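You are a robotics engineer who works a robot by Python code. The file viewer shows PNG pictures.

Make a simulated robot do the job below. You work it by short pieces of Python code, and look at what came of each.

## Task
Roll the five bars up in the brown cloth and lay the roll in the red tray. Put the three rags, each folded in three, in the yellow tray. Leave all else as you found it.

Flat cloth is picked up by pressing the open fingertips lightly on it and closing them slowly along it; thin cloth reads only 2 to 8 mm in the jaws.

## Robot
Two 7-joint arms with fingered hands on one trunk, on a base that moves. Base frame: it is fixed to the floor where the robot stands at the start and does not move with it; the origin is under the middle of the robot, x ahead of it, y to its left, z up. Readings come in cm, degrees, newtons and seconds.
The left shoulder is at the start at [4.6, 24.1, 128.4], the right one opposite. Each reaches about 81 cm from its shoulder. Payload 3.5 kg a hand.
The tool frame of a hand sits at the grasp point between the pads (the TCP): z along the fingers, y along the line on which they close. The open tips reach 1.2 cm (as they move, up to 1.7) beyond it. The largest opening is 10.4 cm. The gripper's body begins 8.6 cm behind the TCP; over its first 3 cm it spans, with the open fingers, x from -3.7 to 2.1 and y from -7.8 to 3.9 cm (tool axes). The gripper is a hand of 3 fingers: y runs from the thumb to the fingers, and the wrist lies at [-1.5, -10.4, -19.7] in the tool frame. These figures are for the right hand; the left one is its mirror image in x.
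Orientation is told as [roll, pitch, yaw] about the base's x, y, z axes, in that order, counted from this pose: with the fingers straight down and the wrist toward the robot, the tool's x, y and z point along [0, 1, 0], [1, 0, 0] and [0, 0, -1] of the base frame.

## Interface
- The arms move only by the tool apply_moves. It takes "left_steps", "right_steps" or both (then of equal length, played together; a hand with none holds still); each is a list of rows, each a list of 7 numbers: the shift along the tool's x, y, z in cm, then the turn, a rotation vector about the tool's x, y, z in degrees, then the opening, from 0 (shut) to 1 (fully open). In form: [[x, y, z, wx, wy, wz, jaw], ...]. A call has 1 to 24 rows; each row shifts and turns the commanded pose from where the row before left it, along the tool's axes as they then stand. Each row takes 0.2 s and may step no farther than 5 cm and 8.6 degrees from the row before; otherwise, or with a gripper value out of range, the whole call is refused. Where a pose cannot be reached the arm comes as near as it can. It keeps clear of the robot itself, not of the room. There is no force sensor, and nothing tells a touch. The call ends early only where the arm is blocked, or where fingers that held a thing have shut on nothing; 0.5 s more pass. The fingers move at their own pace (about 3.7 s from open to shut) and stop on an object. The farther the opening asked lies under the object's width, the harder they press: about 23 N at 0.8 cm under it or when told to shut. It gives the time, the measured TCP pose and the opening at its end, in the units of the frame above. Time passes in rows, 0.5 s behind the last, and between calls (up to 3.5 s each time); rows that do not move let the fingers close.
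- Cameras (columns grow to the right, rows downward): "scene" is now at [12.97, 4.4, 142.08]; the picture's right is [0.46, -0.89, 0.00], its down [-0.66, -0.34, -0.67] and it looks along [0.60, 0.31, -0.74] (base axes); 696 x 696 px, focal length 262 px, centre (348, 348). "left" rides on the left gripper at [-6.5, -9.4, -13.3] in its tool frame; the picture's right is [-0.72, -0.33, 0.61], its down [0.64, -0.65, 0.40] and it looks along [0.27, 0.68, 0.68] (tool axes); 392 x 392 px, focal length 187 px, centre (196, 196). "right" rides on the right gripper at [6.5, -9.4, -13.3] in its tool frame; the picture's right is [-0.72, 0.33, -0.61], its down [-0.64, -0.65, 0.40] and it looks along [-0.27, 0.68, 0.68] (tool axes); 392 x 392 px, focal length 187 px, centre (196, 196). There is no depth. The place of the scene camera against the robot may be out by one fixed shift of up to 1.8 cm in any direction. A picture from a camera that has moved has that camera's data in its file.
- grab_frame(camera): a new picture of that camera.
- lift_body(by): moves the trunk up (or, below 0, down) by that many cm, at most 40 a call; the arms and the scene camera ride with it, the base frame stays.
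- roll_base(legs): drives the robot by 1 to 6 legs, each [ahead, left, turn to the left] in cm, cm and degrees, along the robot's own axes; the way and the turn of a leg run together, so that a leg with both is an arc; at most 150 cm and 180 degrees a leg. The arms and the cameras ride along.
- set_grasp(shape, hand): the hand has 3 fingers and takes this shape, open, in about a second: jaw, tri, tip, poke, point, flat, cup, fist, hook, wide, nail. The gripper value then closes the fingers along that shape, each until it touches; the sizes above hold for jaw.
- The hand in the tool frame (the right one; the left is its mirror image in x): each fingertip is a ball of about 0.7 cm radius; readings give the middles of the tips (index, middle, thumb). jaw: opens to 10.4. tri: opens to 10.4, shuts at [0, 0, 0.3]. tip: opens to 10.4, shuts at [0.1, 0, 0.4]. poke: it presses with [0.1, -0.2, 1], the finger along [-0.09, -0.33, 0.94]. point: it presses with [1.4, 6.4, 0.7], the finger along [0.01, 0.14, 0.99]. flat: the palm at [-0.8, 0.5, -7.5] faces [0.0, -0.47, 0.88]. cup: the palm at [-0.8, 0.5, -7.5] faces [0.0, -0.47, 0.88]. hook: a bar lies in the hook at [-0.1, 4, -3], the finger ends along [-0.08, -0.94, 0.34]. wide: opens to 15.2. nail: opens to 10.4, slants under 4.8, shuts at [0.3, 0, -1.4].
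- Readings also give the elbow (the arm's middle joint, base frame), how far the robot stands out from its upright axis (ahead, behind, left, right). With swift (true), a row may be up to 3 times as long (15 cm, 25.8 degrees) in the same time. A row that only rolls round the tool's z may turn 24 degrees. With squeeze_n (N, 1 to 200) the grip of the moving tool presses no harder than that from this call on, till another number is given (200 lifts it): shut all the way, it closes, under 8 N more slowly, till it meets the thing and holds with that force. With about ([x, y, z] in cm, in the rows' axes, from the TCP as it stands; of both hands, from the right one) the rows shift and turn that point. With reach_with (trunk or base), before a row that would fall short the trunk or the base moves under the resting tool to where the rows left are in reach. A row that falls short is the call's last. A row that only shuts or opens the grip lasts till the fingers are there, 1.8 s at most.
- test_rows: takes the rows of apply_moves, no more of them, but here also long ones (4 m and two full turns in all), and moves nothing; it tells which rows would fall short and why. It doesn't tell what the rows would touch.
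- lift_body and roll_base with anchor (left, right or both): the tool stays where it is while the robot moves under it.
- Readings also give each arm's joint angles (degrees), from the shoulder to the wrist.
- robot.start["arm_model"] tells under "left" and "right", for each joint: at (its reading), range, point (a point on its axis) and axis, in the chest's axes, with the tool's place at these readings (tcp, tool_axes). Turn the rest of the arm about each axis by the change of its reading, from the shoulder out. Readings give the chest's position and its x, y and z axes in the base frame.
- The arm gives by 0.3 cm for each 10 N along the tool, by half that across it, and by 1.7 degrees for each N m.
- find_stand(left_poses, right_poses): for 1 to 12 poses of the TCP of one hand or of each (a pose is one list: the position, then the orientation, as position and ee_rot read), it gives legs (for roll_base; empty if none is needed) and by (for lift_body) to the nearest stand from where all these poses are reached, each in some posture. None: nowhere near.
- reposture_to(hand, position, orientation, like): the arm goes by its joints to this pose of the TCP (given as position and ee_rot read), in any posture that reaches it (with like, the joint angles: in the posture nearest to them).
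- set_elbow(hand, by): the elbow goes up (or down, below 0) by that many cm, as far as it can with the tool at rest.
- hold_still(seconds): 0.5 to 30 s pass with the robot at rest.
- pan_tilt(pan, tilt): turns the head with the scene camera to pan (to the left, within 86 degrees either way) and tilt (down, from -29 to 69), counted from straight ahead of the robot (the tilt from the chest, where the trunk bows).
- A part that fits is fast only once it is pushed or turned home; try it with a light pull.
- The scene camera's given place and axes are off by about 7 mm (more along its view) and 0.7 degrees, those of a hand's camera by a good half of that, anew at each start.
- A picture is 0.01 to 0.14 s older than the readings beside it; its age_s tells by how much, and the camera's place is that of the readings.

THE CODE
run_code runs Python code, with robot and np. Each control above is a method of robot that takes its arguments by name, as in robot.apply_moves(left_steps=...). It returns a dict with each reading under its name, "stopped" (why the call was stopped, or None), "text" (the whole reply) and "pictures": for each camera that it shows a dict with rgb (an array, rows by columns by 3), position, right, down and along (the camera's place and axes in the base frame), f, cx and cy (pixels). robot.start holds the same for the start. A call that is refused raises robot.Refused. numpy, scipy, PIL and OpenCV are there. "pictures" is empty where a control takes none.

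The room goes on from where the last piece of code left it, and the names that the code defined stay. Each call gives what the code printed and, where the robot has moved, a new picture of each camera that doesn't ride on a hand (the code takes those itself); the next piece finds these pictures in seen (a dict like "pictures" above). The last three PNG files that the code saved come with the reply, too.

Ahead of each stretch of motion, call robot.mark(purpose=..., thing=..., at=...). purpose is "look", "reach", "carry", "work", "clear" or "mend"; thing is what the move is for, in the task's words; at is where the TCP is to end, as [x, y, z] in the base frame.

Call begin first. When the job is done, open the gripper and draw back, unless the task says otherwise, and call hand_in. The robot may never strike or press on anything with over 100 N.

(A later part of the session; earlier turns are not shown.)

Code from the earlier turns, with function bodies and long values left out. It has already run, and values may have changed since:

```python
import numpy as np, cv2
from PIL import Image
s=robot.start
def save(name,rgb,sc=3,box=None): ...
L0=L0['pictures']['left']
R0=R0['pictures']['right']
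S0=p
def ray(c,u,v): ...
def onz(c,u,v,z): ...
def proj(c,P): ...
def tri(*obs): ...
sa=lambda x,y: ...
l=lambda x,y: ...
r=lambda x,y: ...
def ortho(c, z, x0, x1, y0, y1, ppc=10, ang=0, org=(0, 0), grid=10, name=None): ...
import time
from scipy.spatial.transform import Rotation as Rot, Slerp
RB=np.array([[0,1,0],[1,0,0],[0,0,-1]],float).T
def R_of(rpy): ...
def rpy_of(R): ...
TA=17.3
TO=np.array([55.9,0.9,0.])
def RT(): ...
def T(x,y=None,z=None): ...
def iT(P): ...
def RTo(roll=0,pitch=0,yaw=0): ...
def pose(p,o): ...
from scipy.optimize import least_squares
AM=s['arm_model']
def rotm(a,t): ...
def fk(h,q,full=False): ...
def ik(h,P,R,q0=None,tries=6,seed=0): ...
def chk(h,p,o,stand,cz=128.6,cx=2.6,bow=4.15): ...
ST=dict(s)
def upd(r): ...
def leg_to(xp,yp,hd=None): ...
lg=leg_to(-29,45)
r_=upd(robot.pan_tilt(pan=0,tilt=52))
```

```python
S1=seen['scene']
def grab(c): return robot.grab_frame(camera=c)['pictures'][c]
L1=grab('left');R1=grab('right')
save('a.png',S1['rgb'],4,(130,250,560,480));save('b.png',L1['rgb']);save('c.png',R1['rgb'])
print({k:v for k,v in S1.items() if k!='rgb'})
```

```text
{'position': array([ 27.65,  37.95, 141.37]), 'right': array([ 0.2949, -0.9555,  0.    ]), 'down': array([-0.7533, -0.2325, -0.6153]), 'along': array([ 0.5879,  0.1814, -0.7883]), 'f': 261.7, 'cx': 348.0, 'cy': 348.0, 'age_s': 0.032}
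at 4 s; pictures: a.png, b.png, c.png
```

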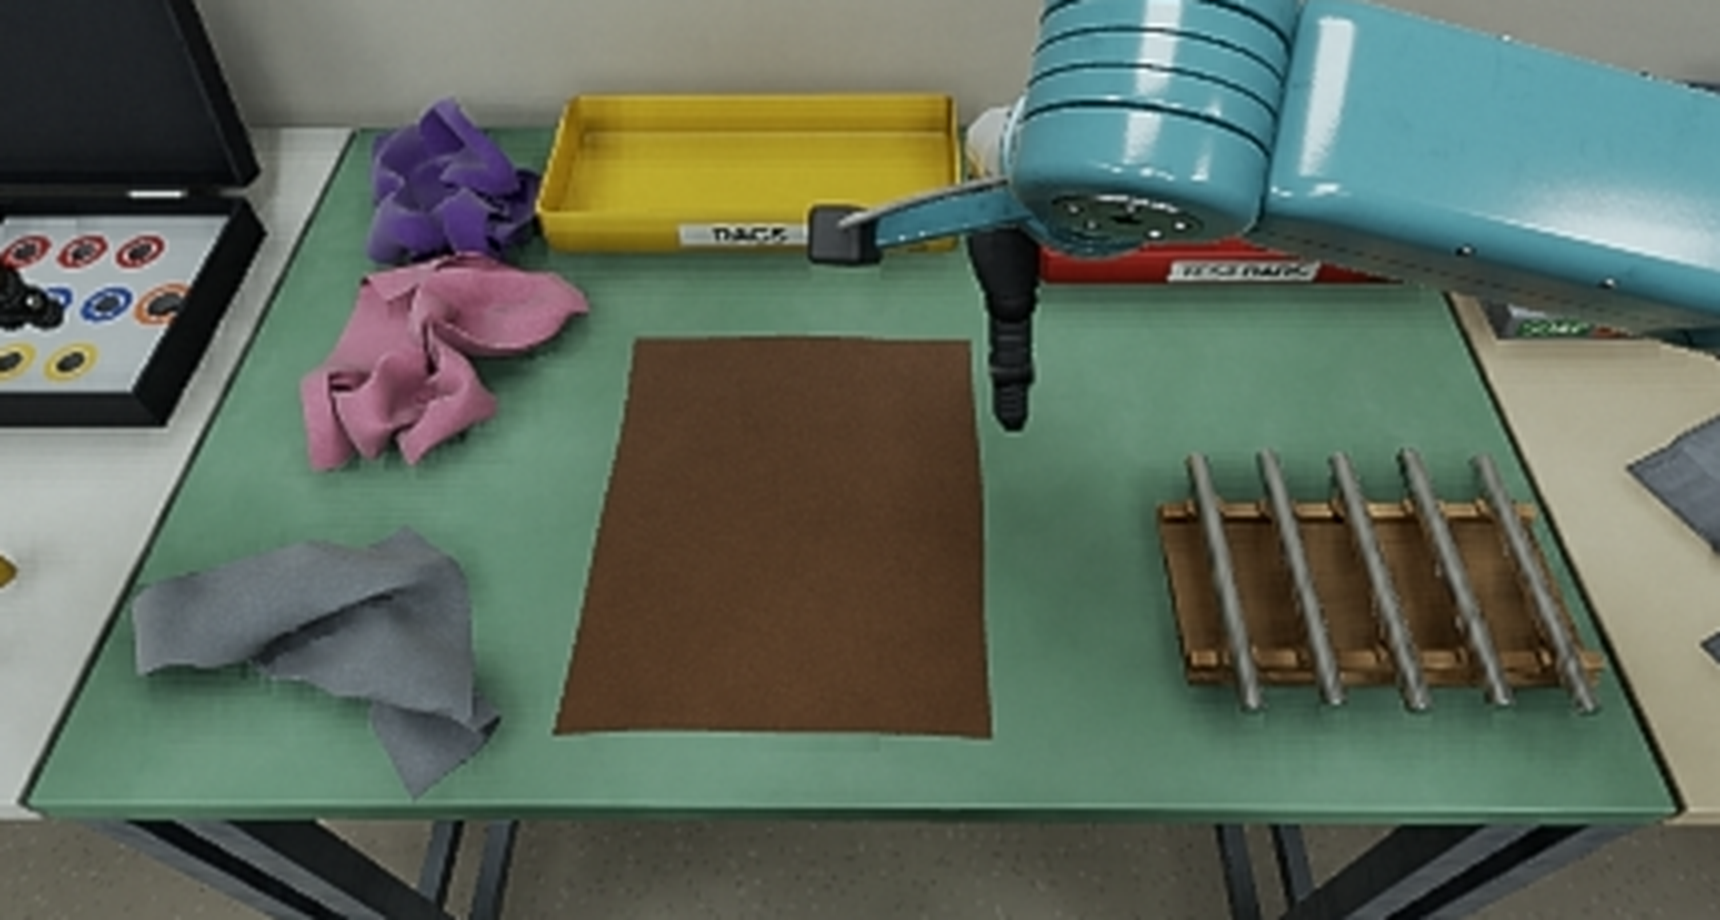

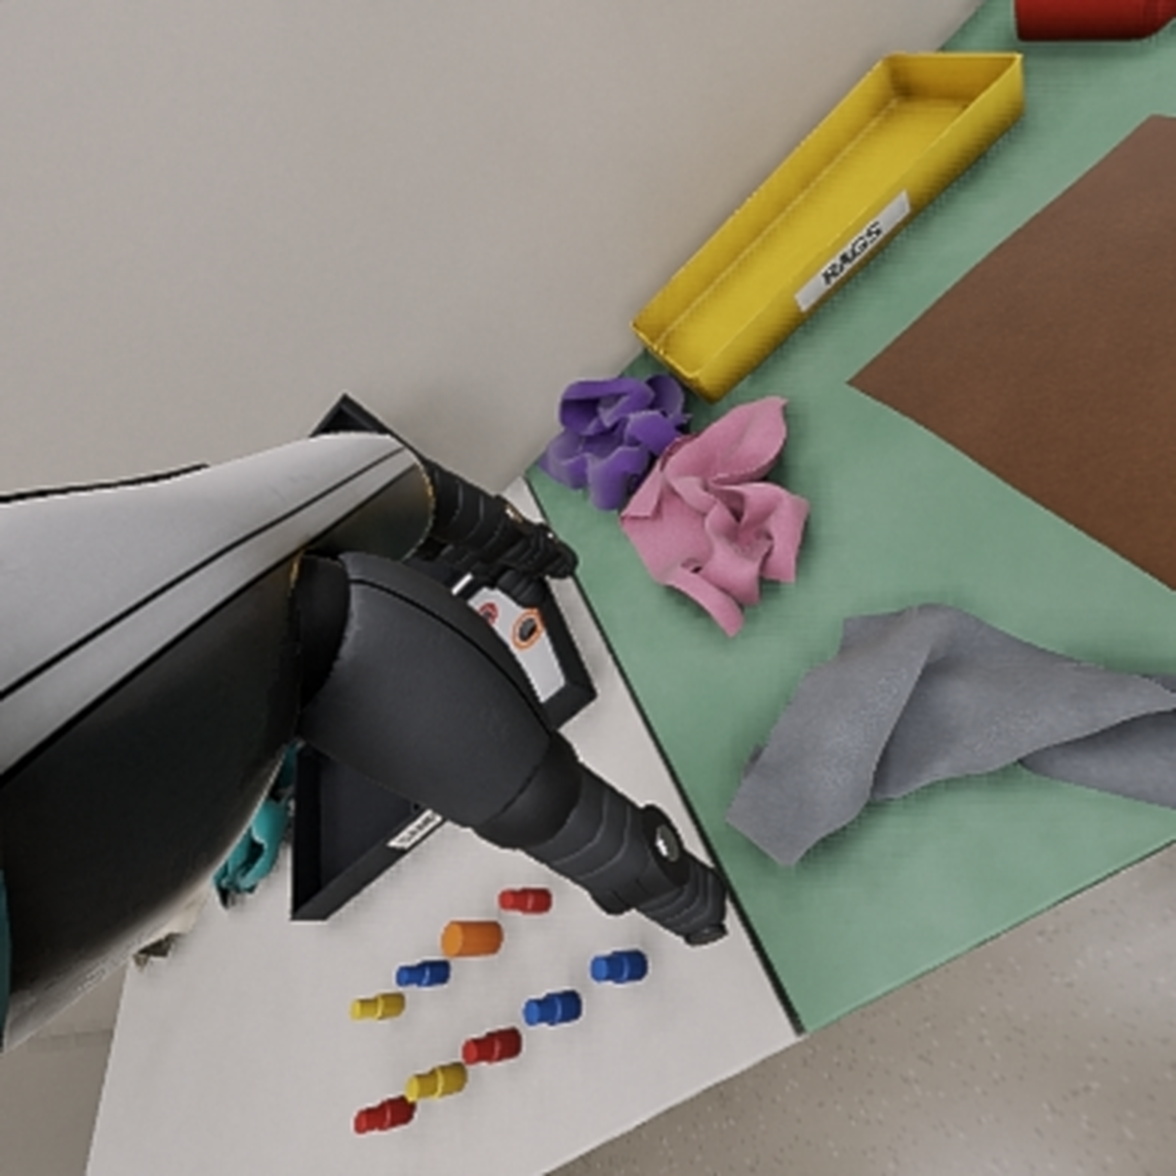

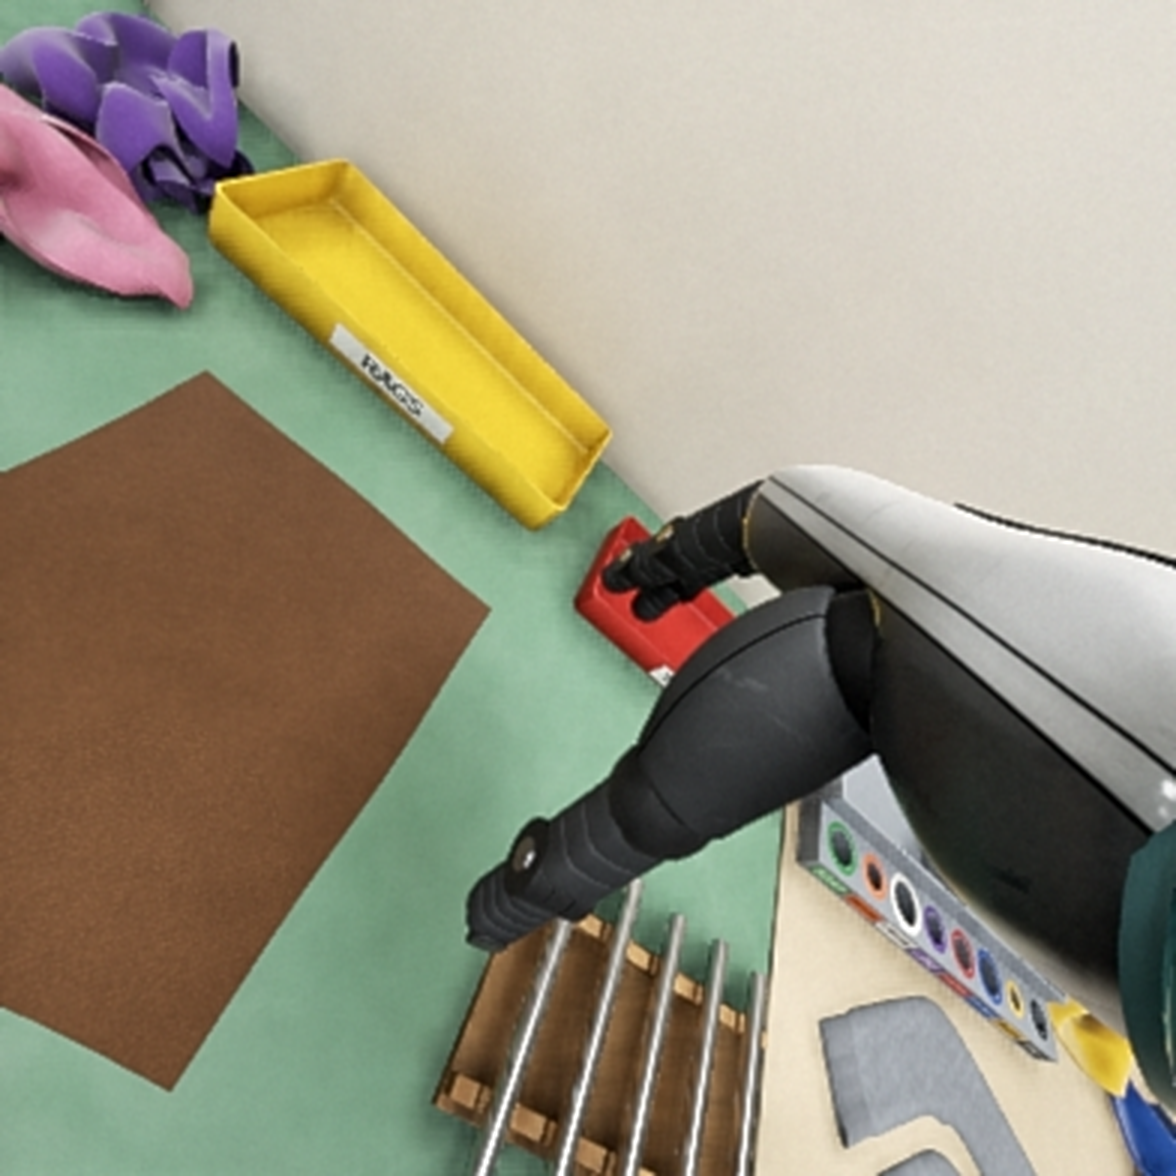

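```python
for c,n in [(S0,'scene'),(S1,'scene'),(L0,'left'),(L1,'left'),(R0,'right'),(R1,'right')]: c['name']=n
sb=lambda x,y:(S1,130+x/4,250+y/4)
l1=lambda x,y:(L1,x/3,y/3)
r1=lambda x,y:(R1,x/3,y/3)
OBS={ # name:(on table?, obs)
'tab_nr':(1,[sa(1522,868),l(1140,237),r(347,603),sb(1676,812)]),
'tab_nl':(1,[sa(30,652),sb(26,803),l1(803,1033)]),
'tab_fl':(1,[sa(487,182),sb(360,129),l1(531,474)]),
'c_nr':(2,[sa(873,718),l(749,664),sb(992,739),r1(172,1091)]),
'c_nl':(2,[sa(481,662),l(551,928),sb(553,735)]),
'c_fr':(2,[sa(995,410),l(553,521),sb(970,341),r1(491,609),l1(1157,114)]),
'c_fl':(2,[sb(636,339),r1(207,371),l1(847,382)]),
'y_fl':(0,[sa(684,163),sb(571,96),l1(633,323),r1(345,160)]),
'y_fr':(0,[sa(1050,192),sb(952,95),l1(888,54),r1(610,432)]),
'y_nl':(0,[sa(612,248),sb(537,209),r1(217,184)]),
'y_nr':(0,[l1(1020,54),r1(557,512),sa(1022,283)]),
'sock1':(2,[l(889,177),r(500,438),sb(1628,467),r1(820,1021),(S0,400+267/5,220+588/5)]),
'sock2':(2,[l(1032,172),r(460,535),(S0,400+267/5,220+742/5)]),
'b1n':(0,[sa(1117,712),l(848,480),sb(1252,707)]),
'b5n':(0,[sa(1449,755),l(1016,259),r(323,500),sb(1589,710)]),
'b3n':(0,[sa(1278,733),l(931,371),r(157,418),sb(1417,707)]),
'b1f':(0,[sa(1158,515),l(690,429),r(135,180),sb(1196,457)]),
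'b5f':(0,[sa(1449,550),l(810,259),r(396,352),sb(1482,459),r1(759,976)]),
'b3f':(0,[sa(1301,533),l(750,346),r(279,273),sb(1338,457),r1(678,917)]),
}
CAL={n:np.zeros(6) for n in('scene','left','right')}
def cal(c,x=None):
    x=CAL[c['name']] if x is None else x
    A=np.array([c['right'],c['down'],c['along']]).T
    B=A@Rot.from_rotvec(np.radians(x[3:6])).as_matrix()
    d=dict(c);d.update(position=c['position']+A@x[:3],right=B[:,0],down=B[:,1],along=B[:,2]);return d
def bundle(OBS,extra=None):
    names=list(OBS);P0=[tri(*OBS[n][1])[0] for n in names]
    def f(x):
        cs={'scene':x[0:6],'left':x[6:12],'right':x[12:18]};zt=x[18];res=[]
        for i,n in enumerate(names):
            P=x[19+3*i:22+3*i]
            for c,u,v in OBS[n][1]: res+=list((proj(cal(c,cs[c['name']]),P)-[u,v])/0.6)
            if OBS[n][0]: res.append((P[2]-zt-(0.15 if OBS[n][0]==2 else 0))/0.08)
        res+=list(x[0:3]/1.0)+list(x[3:6]/0.6)+list(x[6:9]/.3)+list(x[9:12]/.35)+list(x[12:15]/.3)+list(x[15:18]/.35)
        if extra: res+=extra(cs,zt)
        return np.array(res)
    o=least_squares(f,np.r_[np.zeros(18),85,np.ravel(P0)],loss='soft_l1')
    cov=np.linalg.inv(o.jac.T@o.jac)
    print('rms',np.sqrt(np.mean(o.fun**2)).round(2),'zt',o.x[18].round(2),'+-',np.sqrt(cov[18,18]).round(2));print(o.x[:18].reshape(3,6).round(2))
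    return o.x,{n:o.x[19+3*i:22+3*i] for i,n in enumerate(names)}
x_,PT=bundle(OBS)
for n in PT: print(n,iT(PT[n]).round(2))
```

```text
rms 0.6 zt 84.25 +- 0.31
[[ 1.57 -0.75 -1.94  0.07 -0.94 -0.07]
 [ 0.11 -0.14  0.35 -0.42 -0.28  0.36]
 [-0.16 -0.21 -0.19  0.13  0.23 -0.17]]
tab_nr [ 0.83 -0.48 84.25]
tab_nl [ 0.89 89.91 84.24]
tab_fl [59.42 89.6  84.26]
c_nr [ 4.62 36.31 84.42]
c_nl [ 4.69 61.31 84.4 ]
c_fr [34.37 36.13 84.4 ]
c_fl [34.71 61.   84.39]
y_fl [57.99 69.04 88.9 ]
y_fr [58.43 36.7  88.61]
y_nl [44.15 69.29 88.78]
y_nr [44.66 36.25 88.28]
sock1 [23.03 -7.37 84.42]
sock2 [10.37 -6.32 84.41]
b1n [ 5.55 22.06 86.95]
b5n [ 5.5   3.71 86.93]
b3n [ 5.48 13.01 87.05]
b1f [22.19 22.19 86.88]
b5f [22.11  3.82 86.89]
b3f [22.15 13.06 86.93]
at 4 s; pictures: none, as the robot has not moved
```

```python
import shutil,os,sys
print([ (n,shutil.which(n)) for n in('gcc','cc','clang','tcc')],os.cpu_count(),sys.version)
CAL['scene'],CAL['left'],CAL['right']=x_[0:6],x_[6:12],x_[12:18]
ZT=84.25
def top(c,z=None,x0=-3,x1=62,y0=-5,y1=95,ppc=15,name='a.png',grid=5):
    return ortho(cal(c),ZT if z is None else z,x0,x1,y0,y1,ppc,TA,TO[:2],grid,name)
top(S1,name='a.png')
top(R1,86.9,0,28,0,28,35,'b.png',1)
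save('c.png',R0['rgb'],7,(0,40,150,180))
```

```text
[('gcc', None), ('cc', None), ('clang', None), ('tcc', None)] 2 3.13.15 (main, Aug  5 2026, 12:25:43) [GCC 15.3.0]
at 4 s; pictures: a.png, b.png, c.png
```

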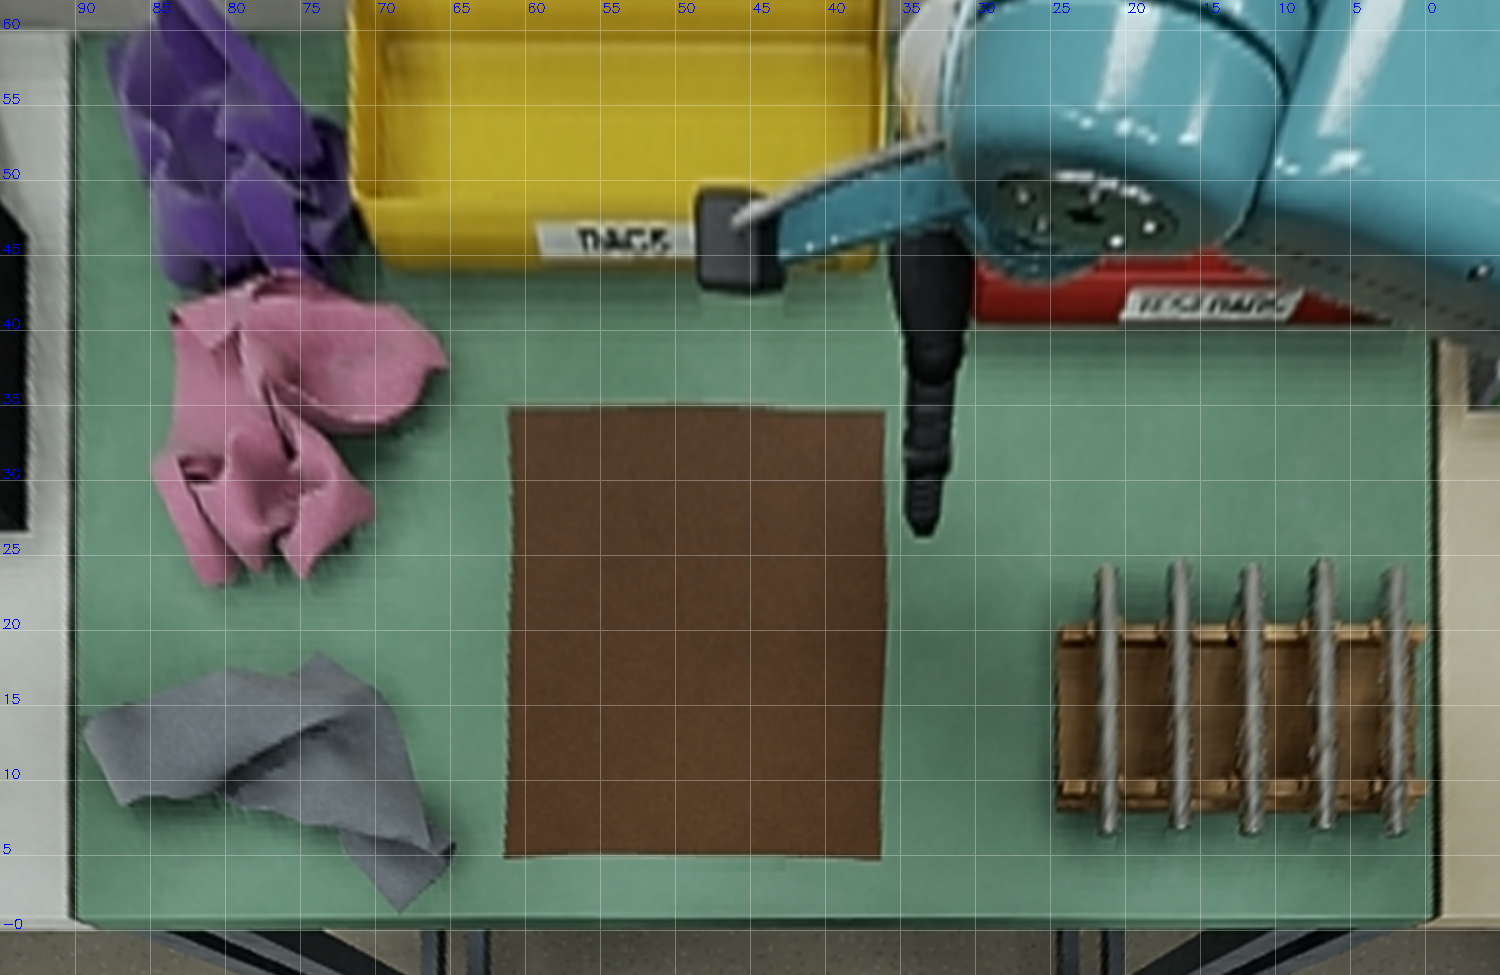

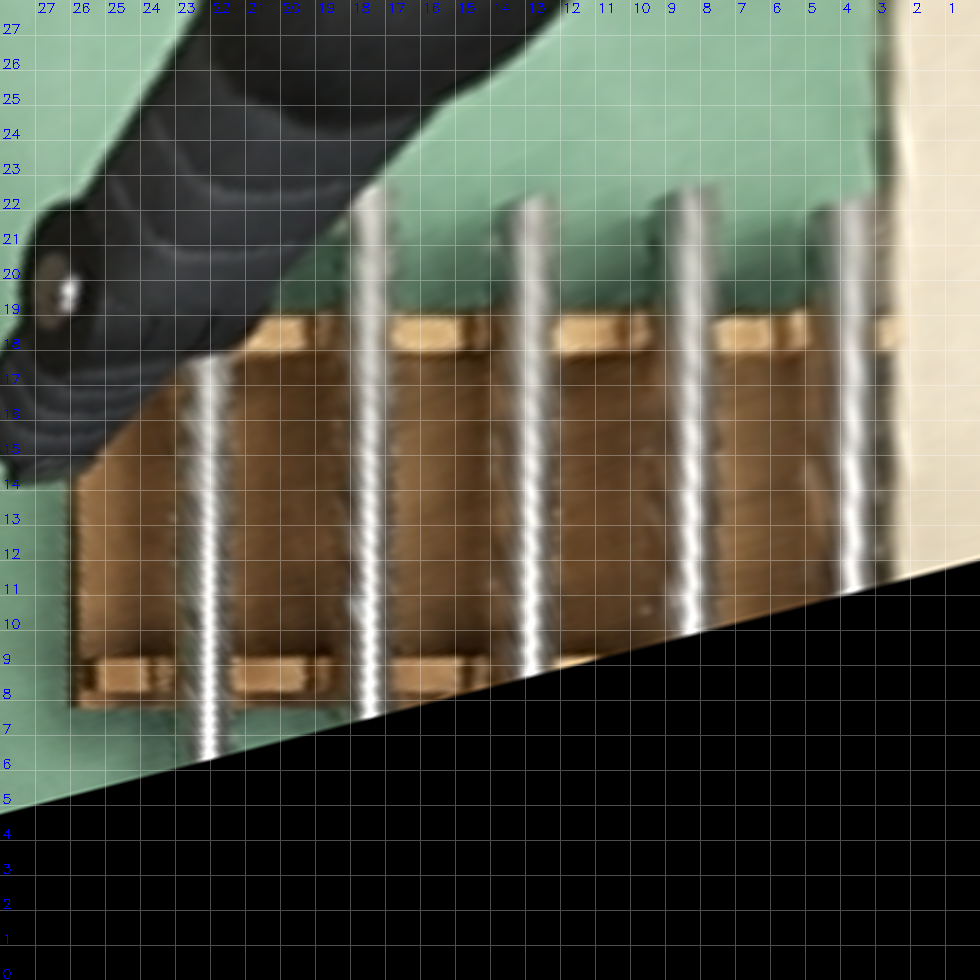

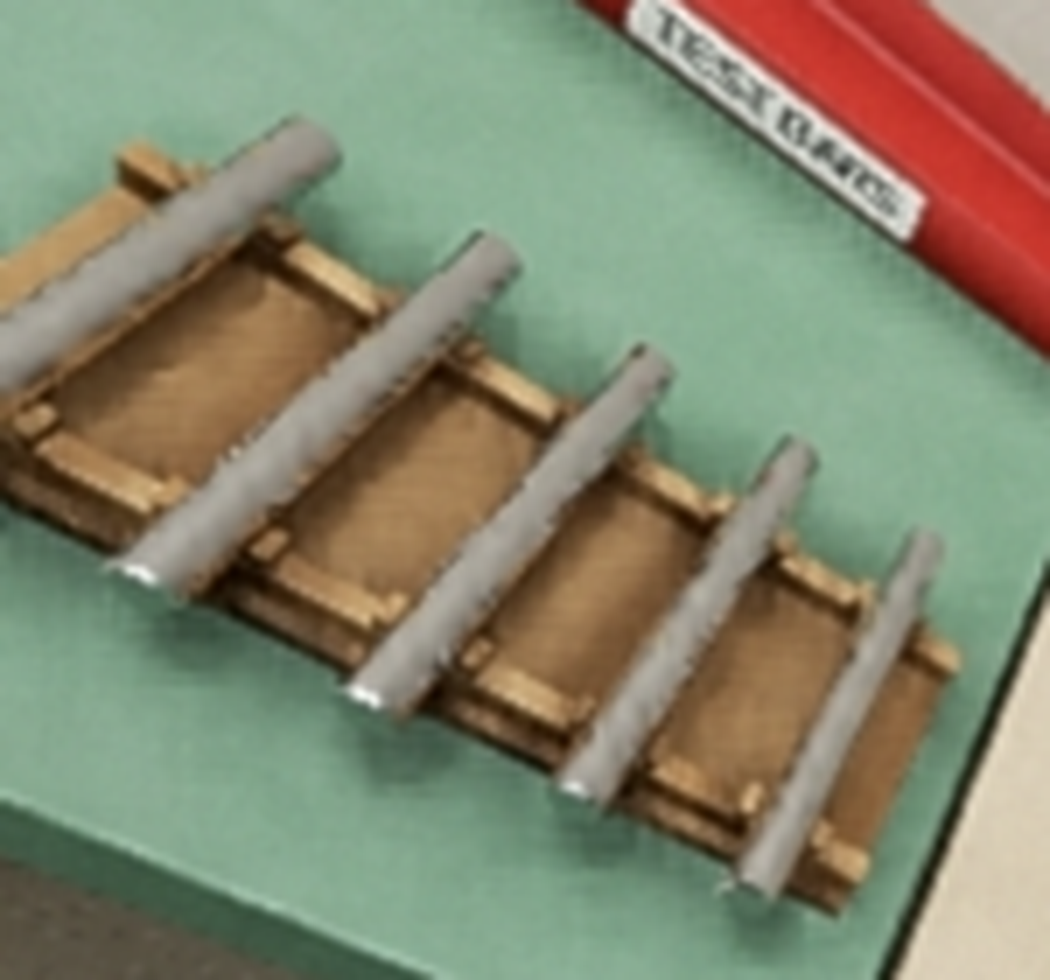

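```python
def meas(h): return iT(ST[h+'_position']), RT().T@R_of(ST[h+'_ee_rot'])
CMD={}
def sync(h):
    P,R=meas(h);CMD[h]=[P,R,CMD[h][2] if h in CMD else 10.4]
sync('left');sync('right')
def W(p=None,o=None,j=None,v=3.5,b=0,w=7.5): return dict(p=p,o=o,j=j,v=v,b=b,w=w)
def _knots(h,wps,start=None):
    P,R,j=start or CMD[h];K=[(np.array(P),R,j)]
    for w in wps:
        if w['p'] is not None: P=np.array(w['p'],float)
        if w['o'] is not None: R=R_of(w['o']) if np.ndim(w['o'])==1 else np.array(w['o'])
        if w['j'] is not None: j=w['j']
        K.append((P,R,j))
    return K
def _mix(K,k,ws):
    P0,R0,j0=K[k];P=P0.copy();rv=np.zeros(3);j=j0
    for i,w in ws:
        P=P+w*(K[i][0]-P0);rv=rv+w*Rot.from_matrix(R0.T@K[i][1]).as_rotvec();j+=w*(K[i][2]-j0)
    return P,R0@Rot.from_rotvec(rv).as_matrix(),j
def plan(left=None,right=None,ease=1.5,start={}):
    WP={h:w for h,w in(('left',left),('right',right)) if w}
    K={h:_knots(h,w,start.get(h)) for h,w in WP.items()};n=len(next(iter(WP.values())))
    Ln=[max(max(np.linalg.norm(K[h][i+1][0]-K[h][i][0]) for h in WP),1e-3) for i in range(n)]
    bl=[0]+[max(WP[h][i]['b'] for h in WP) for i in range(n-1)]+[0]
    fo=[min(.5,bl[i]/Ln[i]) for i in range(n)];fi=[0]+[min(.5,bl[i+1]/Ln[i]) for i in range(n)]
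    def at(h,u):
        i=min(int(u),n-1);t=u-i
        for k in(i,i+1):
            if 0<k<n and bl[k]>0 and k-fi[k]<=u<=k+fo[k]:
                q=(u-(k-fi[k]))/fi[k]/2 if u<k else .5+(u-k)/fo[k]/2
                return _mix(K[h],k,[(k-1,fi[k]*(1-q)**2),(k+1,fo[k]*q*q)])
        return _mix(K[h],i,[(i+1,t)])
    U=np.linspace(0,n,40*n+1);D={h:[at(h,u) for u in U] for h in WP};ds=[]
    for m in range(len(U)-1):
        i=min(int((U[m]+U[m+1])/2),n-1);c=1e-6
        for h in WP:
            a,b=D[h][m],D[h][m+1]
            c=max(c,np.linalg.norm(b[0]-a[0])/WP[h][i]['v'],np.degrees(Rot.from_matrix(a[1].T@b[1]).magnitude())/WP[h][i]['w'],abs(b[2]-a[2])/WP[h][i].get('jv',0.56))
        ds.append(c)
    S=np.r_[0,np.cumsum(ds)];N=max(1,int(np.ceil(S[-1]+ease-1e-6)))
    tt=(np.arange(N)+.5);vv=np.minimum(1,np.minimum(tt,N-tt)/max(ease,1e-3));ss=np.cumsum(vv)/vv.sum()*S[-1]
    us=np.interp(ss,S,U);us[-1]=n
    return {h:[at(h,u) for u in us] for h in WP}
def rows_of(h,seq,start=None):
    P,R,_=start or CMD[h];out=[]
    for P2,R2,j in seq:
        out.append([float(x) for x in np.r_[R.T@(P2-P),np.degrees(Rot.from_matrix(R.T@R2).as_rotvec()),np.clip(j/10.4,0,1)]]);P,R=P2,R2
    return out
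def state(hs=('left','right')):
    for h in hs:
        P,R=meas(h);print(' ',h,P.round(2),rpy_of(R).round(1),'grip',ST[h+'_grip_width'],'dP',(P-CMD[h][0]).round(2),'dR %.1f'%np.degrees(Rot.from_matrix(R.T@CMD[h][1]).magnitude()),'q',np.round(ST[h+'_joint angles']).astype(int),'elb',iT(ST[h+'_elbow']).round(0))
def play(pl,quiet=False,**kw):
    N=len(next(iter(pl.values())));nc=int(np.ceil(N/24));per=int(np.ceil(N/nc));t0=time.time()
    for a in range(0,N,per):
        args={h+'_steps':rows_of(h,sq[a:a+per]) for h,sq in pl.items()}
        r=upd(robot.apply_moves(**args,**kw))
        for h,sq in pl.items(): CMD[h]=list(sq[a:a+per][-1])
        if r['stopped']:
            print('STOPPED',r['stopped']);print(r['text'][:600]);state(pl)
            for h in pl: sync(h)
            raise RuntimeError('stopped')
    if not quiet: print('rows',N,'clock',ST['clock'],'wall %.0f'%(time.time()-t0));state(pl)
    return r
def go(left=None,right=None,ease=1.5,quiet=False,**kw): return play(plan(left,right,ease),quiet,**kw)
def test(pl,start={}):
    N=len(next(iter(pl.values())));k=int(np.ceil(N/24));idx=sorted(set(list(range(k-1,N,k))+[N-1]))[-24:]
    r=robot.test_rows(**{h+'_steps':rows_of(h,[sq[i] for i in idx],start.get(h)) for h,sq in pl.items()});print(N,'rows:',r['text'])
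def mark(pu,th,at): robot.mark(purpose=pu,thing=th,at=[float(x) for x in T(at)])
def tips(h):
    P,R=meas(h);return np.array(ST[h+'_fingertips'])@R.T+P
state()
for yw in(90,-90):
    test(plan(right=[W([13.9,22.05,93],[0,0,yw],3.4),W([13.9,22.05,87.4]),W([13.9,22.05,93]),W([13.2,48.7,88],[0,20,0]),W([13.9,3.65,93],[0,0,yw]),W([13.9,3.65,87.4])]))
```

```text
left [  9.02  80.88 108.58] [-0.1  0.  -0.2] grip 10.37 dP [0. 0. 0.] dR 0.0 q [ -7  71  21 135  61 -80  37] elb [-24.  97. 119.]
  right [ 17.28  36.79 105.98] [ 0.   0.  -0.2] grip 10.37 dP [0. 0. 0.] dR 0.0 q [ 75  27 -75 116  40 -98  79] elb [  2.   8. 120.]
44 rows: every row is in reach
right fingertips at the last pose, as now bent (base frame): [[65.8, 13.8, 87.1], [67.4, 14.4, 87.0], [69.9, 2.8, 87.2]]
44 rows: every row is in reach
right fingertips at the last pose, as now bent (base frame): [[70.4, 3.1, 87.1], [68.8, 2.5, 87.0], [66.3, 14.1, 87.2]]
at 4 s; pictures: scene
```

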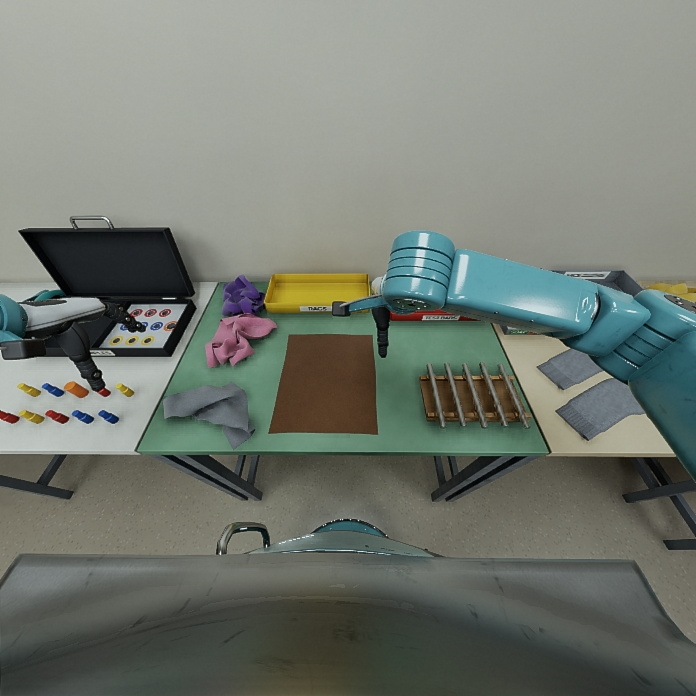

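```python
mark('reach','first bar',[13.9,22.05,87.3])
go(right=[W([13.9,22.05,91.5],[0,0,90],3.0,v=2.5)])
print(ST['right_fingertips'],tips('right'))
R2=grab('right');R2['name']='right';save('a.png',R2['rgb'])
def grab(c):
    d=robot.grab_frame(camera=c)['pictures'][c];d['name']=c;return d
top(R2,86.9,2,26,0,28,35,'b.png',1);
```

```text
rows 15 clock 7.4 wall 1
  right [13.9  22.11 91.53] [ 0.   0.  90.1] grip 2.89 dP [0.   0.06 0.03] dR 0.1 q [ 63  54 -78  92 106 -57 -66] elb [ -7.  -3. 118.]
[[0.64, 2.1, 0.4], [-0.99, 2.21, 0.35], [-0.01, -2.21, 0.25]] [[13.25897496 24.20463071 91.13      ]
 [14.88878049 24.31747543 91.18      ]
 [13.91649634 19.89577174 91.28      ]]
at 7 s; pictures: scene, a.png, b.png
```

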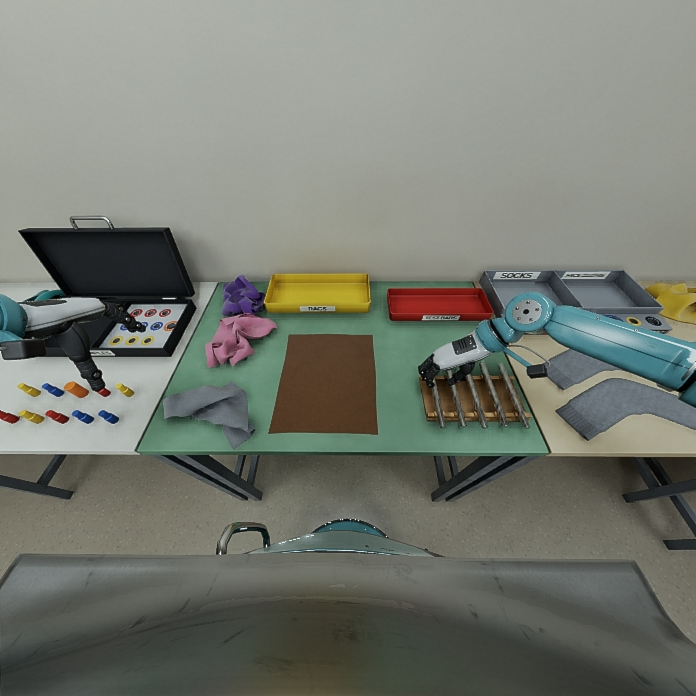

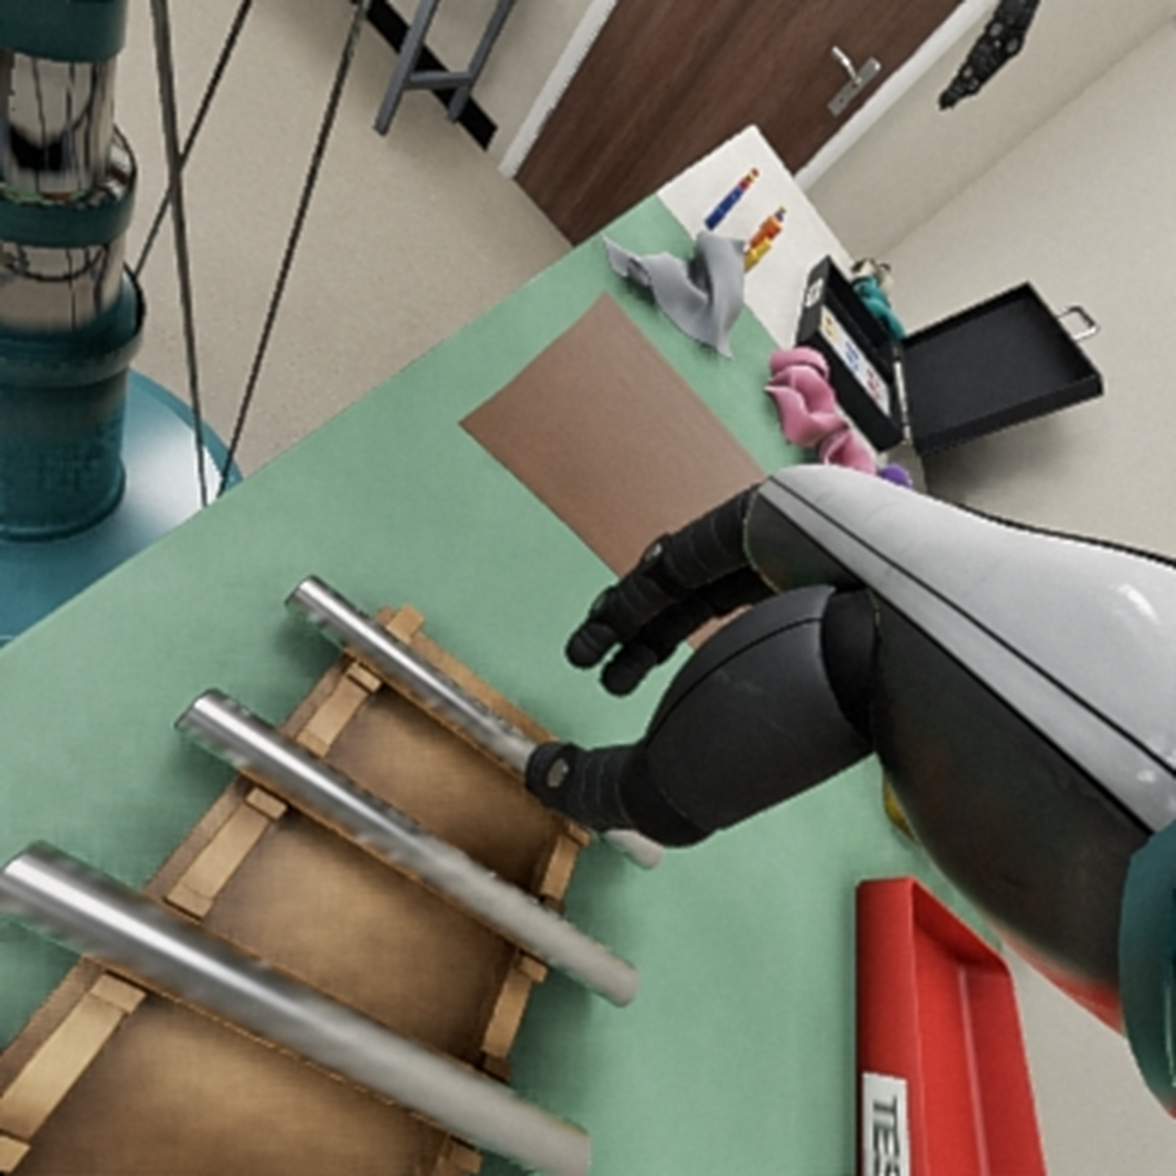

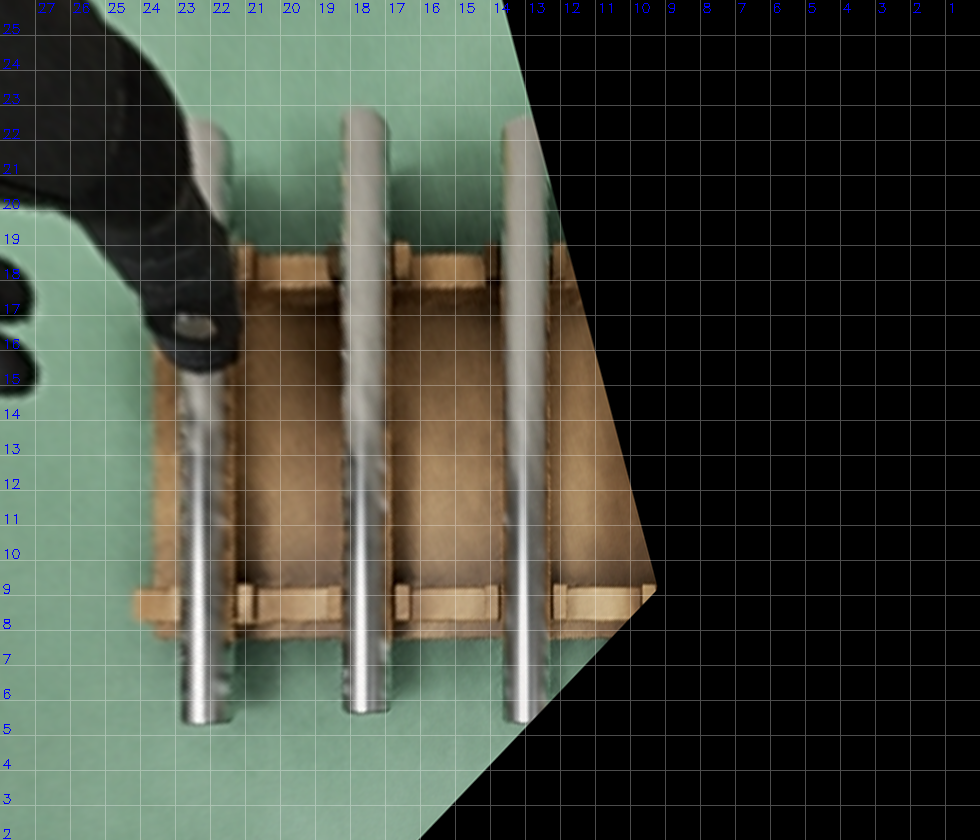

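```python
r2=lambda x,y:(R2,x/3,y/3)
S2=seen['scene'];S2['name']='scene'
OBS['c_nr'][1].append(r2(459,424));OBS['c_nl'][1].append(r2(607,292));OBS['tab_nl'][1].append(r2(657,193))
OBS['b1n'][1].append(r2(300,594));OBS['b1f'][1].append(r2(651,853))
OBS['b2f']=(0,[r2(624,985),r1(633,884),sb(1268,452),r(208,227),l(717,386)])
OBS['b2n']=(0,[r2(195,712),sb(1334,702),r(60,368),l(887,424)])
FT=[(R2,T(tips('right')[0]),(586/3,648/3)),(R2,T(tips('right')[1]),(620/3,678/3))]
print([ (proj(cal(c),P)*3,proj(c,P)*3,np.array(uv)*3) for c,P,uv in FT])
def ex(cs,zt):
    res=[]
    for c,P,uv in FT: res+=list((proj(cal(c,cs[c['name']]),P)-uv)/1.2)
    return res
x_,PT=bundle(OBS,ex)
for n in PT: print(n,iT(PT[n]).round(2))
im=cv2.resize(R2['rgb'],None,fx=8,fy=8,interpolation=cv2.INTER_CUBIC)
for P in T(tips('right')):
    u=proj(cal(R2,x_[12:18]),P)*8;cv2.circle(im,(int(u[0]),int(u[1])),int(8*187*.7/np.linalg.norm(P-R2['position'])),(255,0,0),1)
Image.fromarray(im[1400:2300,1300:2200]).save('a.png')
```

```text
[(array([575.5557357 , 648.35190344]), array([572.94611497, 641.42387506]), array([586., 648.])), (array([611.58870391, 674.54212156]), array([609.53567278, 667.91595699]), array([620., 678.]))]
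rms 0.65 zt 83.79 +- 0.18
[[ 1.62 -0.59 -1.56 -0.01 -0.98 -0.04]
 [ 0.26 -0.03  0.72 -0.49 -0.15  0.4 ]
 [-0.35 -0.22  0.15 -0.05  0.11 -0.22]]
tab_nr [ 0.87 -0.48 83.79]
tab_nl [ 0.94 89.96 83.78]
tab_fl [59.39 89.58 83.79]
c_nr [ 4.66 36.32 83.97]
c_nl [ 4.81 61.36 83.91]
c_fr [34.4  36.13 83.93]
c_fl [34.76 61.01 83.93]
y_fl [58.06 69.05 88.37]
y_fr [58.45 36.7  88.09]
y_nl [44.21 69.3  88.3 ]
y_nr [44.68 36.27 87.81]
sock1 [23.04 -7.36 83.96]
sock2 [10.41 -6.32 83.95]
b1n [ 5.49 22.06 86.59]
b5n [ 5.54  3.72 86.51]
b3n [ 5.52 13.02 86.62]
b1f [22.04 22.21 86.5 ]
b5f [22.14  3.82 86.44]
b3f [22.19 13.05 86.47]
b2f [22.25 17.67 86.57]
b2n [ 5.76 17.54 86.59]
at 7 s; pictures: a.png
```

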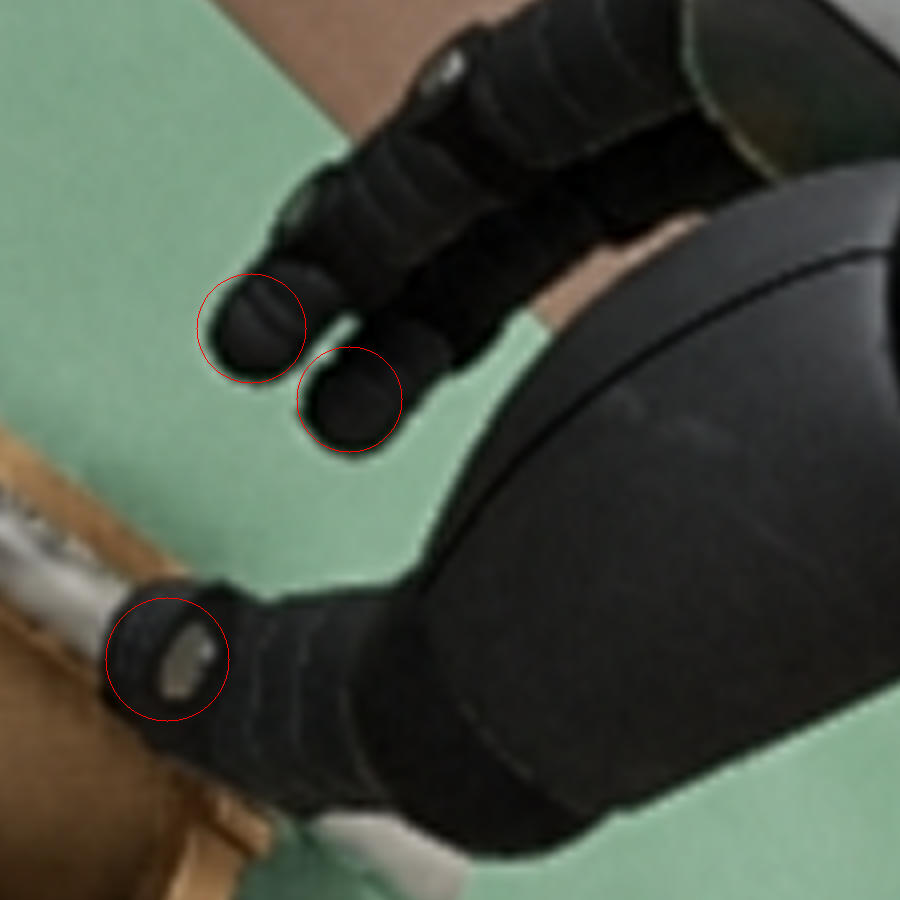

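```python
def tipview(c,TP,x,half=16,sc=14):
    out=[]
    for P in TP:
        u=proj(cal(c,x),P);u0=np.round(u).astype(int)-half
        im=cv2.resize(c['rgb'][u0[1]:u0[1]+2*half,u0[0]:u0[0]+2*half],None,fx=sc,fy=sc,interpolation=cv2.INTER_CUBIC)
        im=(255*(im/255.)**0.6).astype(np.uint8)
        cc=cal(c,x);d=P-cc['position'];e1=np.cross(d,[0.3,0.2,1]);e1/=np.linalg.norm(e1);e2=np.cross(d,e1);e2/=np.linalg.norm(e2)
        a=np.linspace(0,6.283,60)[:,None];q=(proj(cc,P+0.7*(np.cos(a)*e1+np.sin(a)*e2))-u0)*sc
        cv2.polylines(im,[q.round().astype(np.int32)],True,(255,0,0),1);out.append(im);print(u.round(1),end=' ')
    print();return np.hstack(out)
TR0=np.array(s['right_fingertips'])@R_of(s['right_ee_rot']).T+s['right_position']
TL0=np.array(s['left_fingertips'])@R_of(s['left_ee_rot']).T+s['left_position']
TR2=T(tips('right'))
Image.fromarray(np.vstack([tipview(R0,TR0,x_[12:18]),tipview(R2,TR2,x_[12:18]),tipview(L0,TL0,x_[6:12])])).save('a.png')
TL1=T(tips('left'))
Image.fromarray(np.vstack([tipview(S0,TR0,x_[:6]),tipview(S0,TL0,x_[:6]),tipview(S2,TL1,x_[:6])])).save('b.png')
```

```text
[206.3 193.2] [216.3 202.4] [166.5 302.1] 
[194. 216.] [206.2 224.9] [183.4 257.5] 
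[185.9 188.2] [175.7 197.7] [228.9 301.6] 
[492.3 362.5] [502.1 365.7] [486.3 413.5] 
[276.6 309.9] [270.8 307.7] [234.3 344.5] 
[140.5 329.9] [132.  329.8] [ 97.9 386.6]
at 7 s; pictures: a.png, b.png
```

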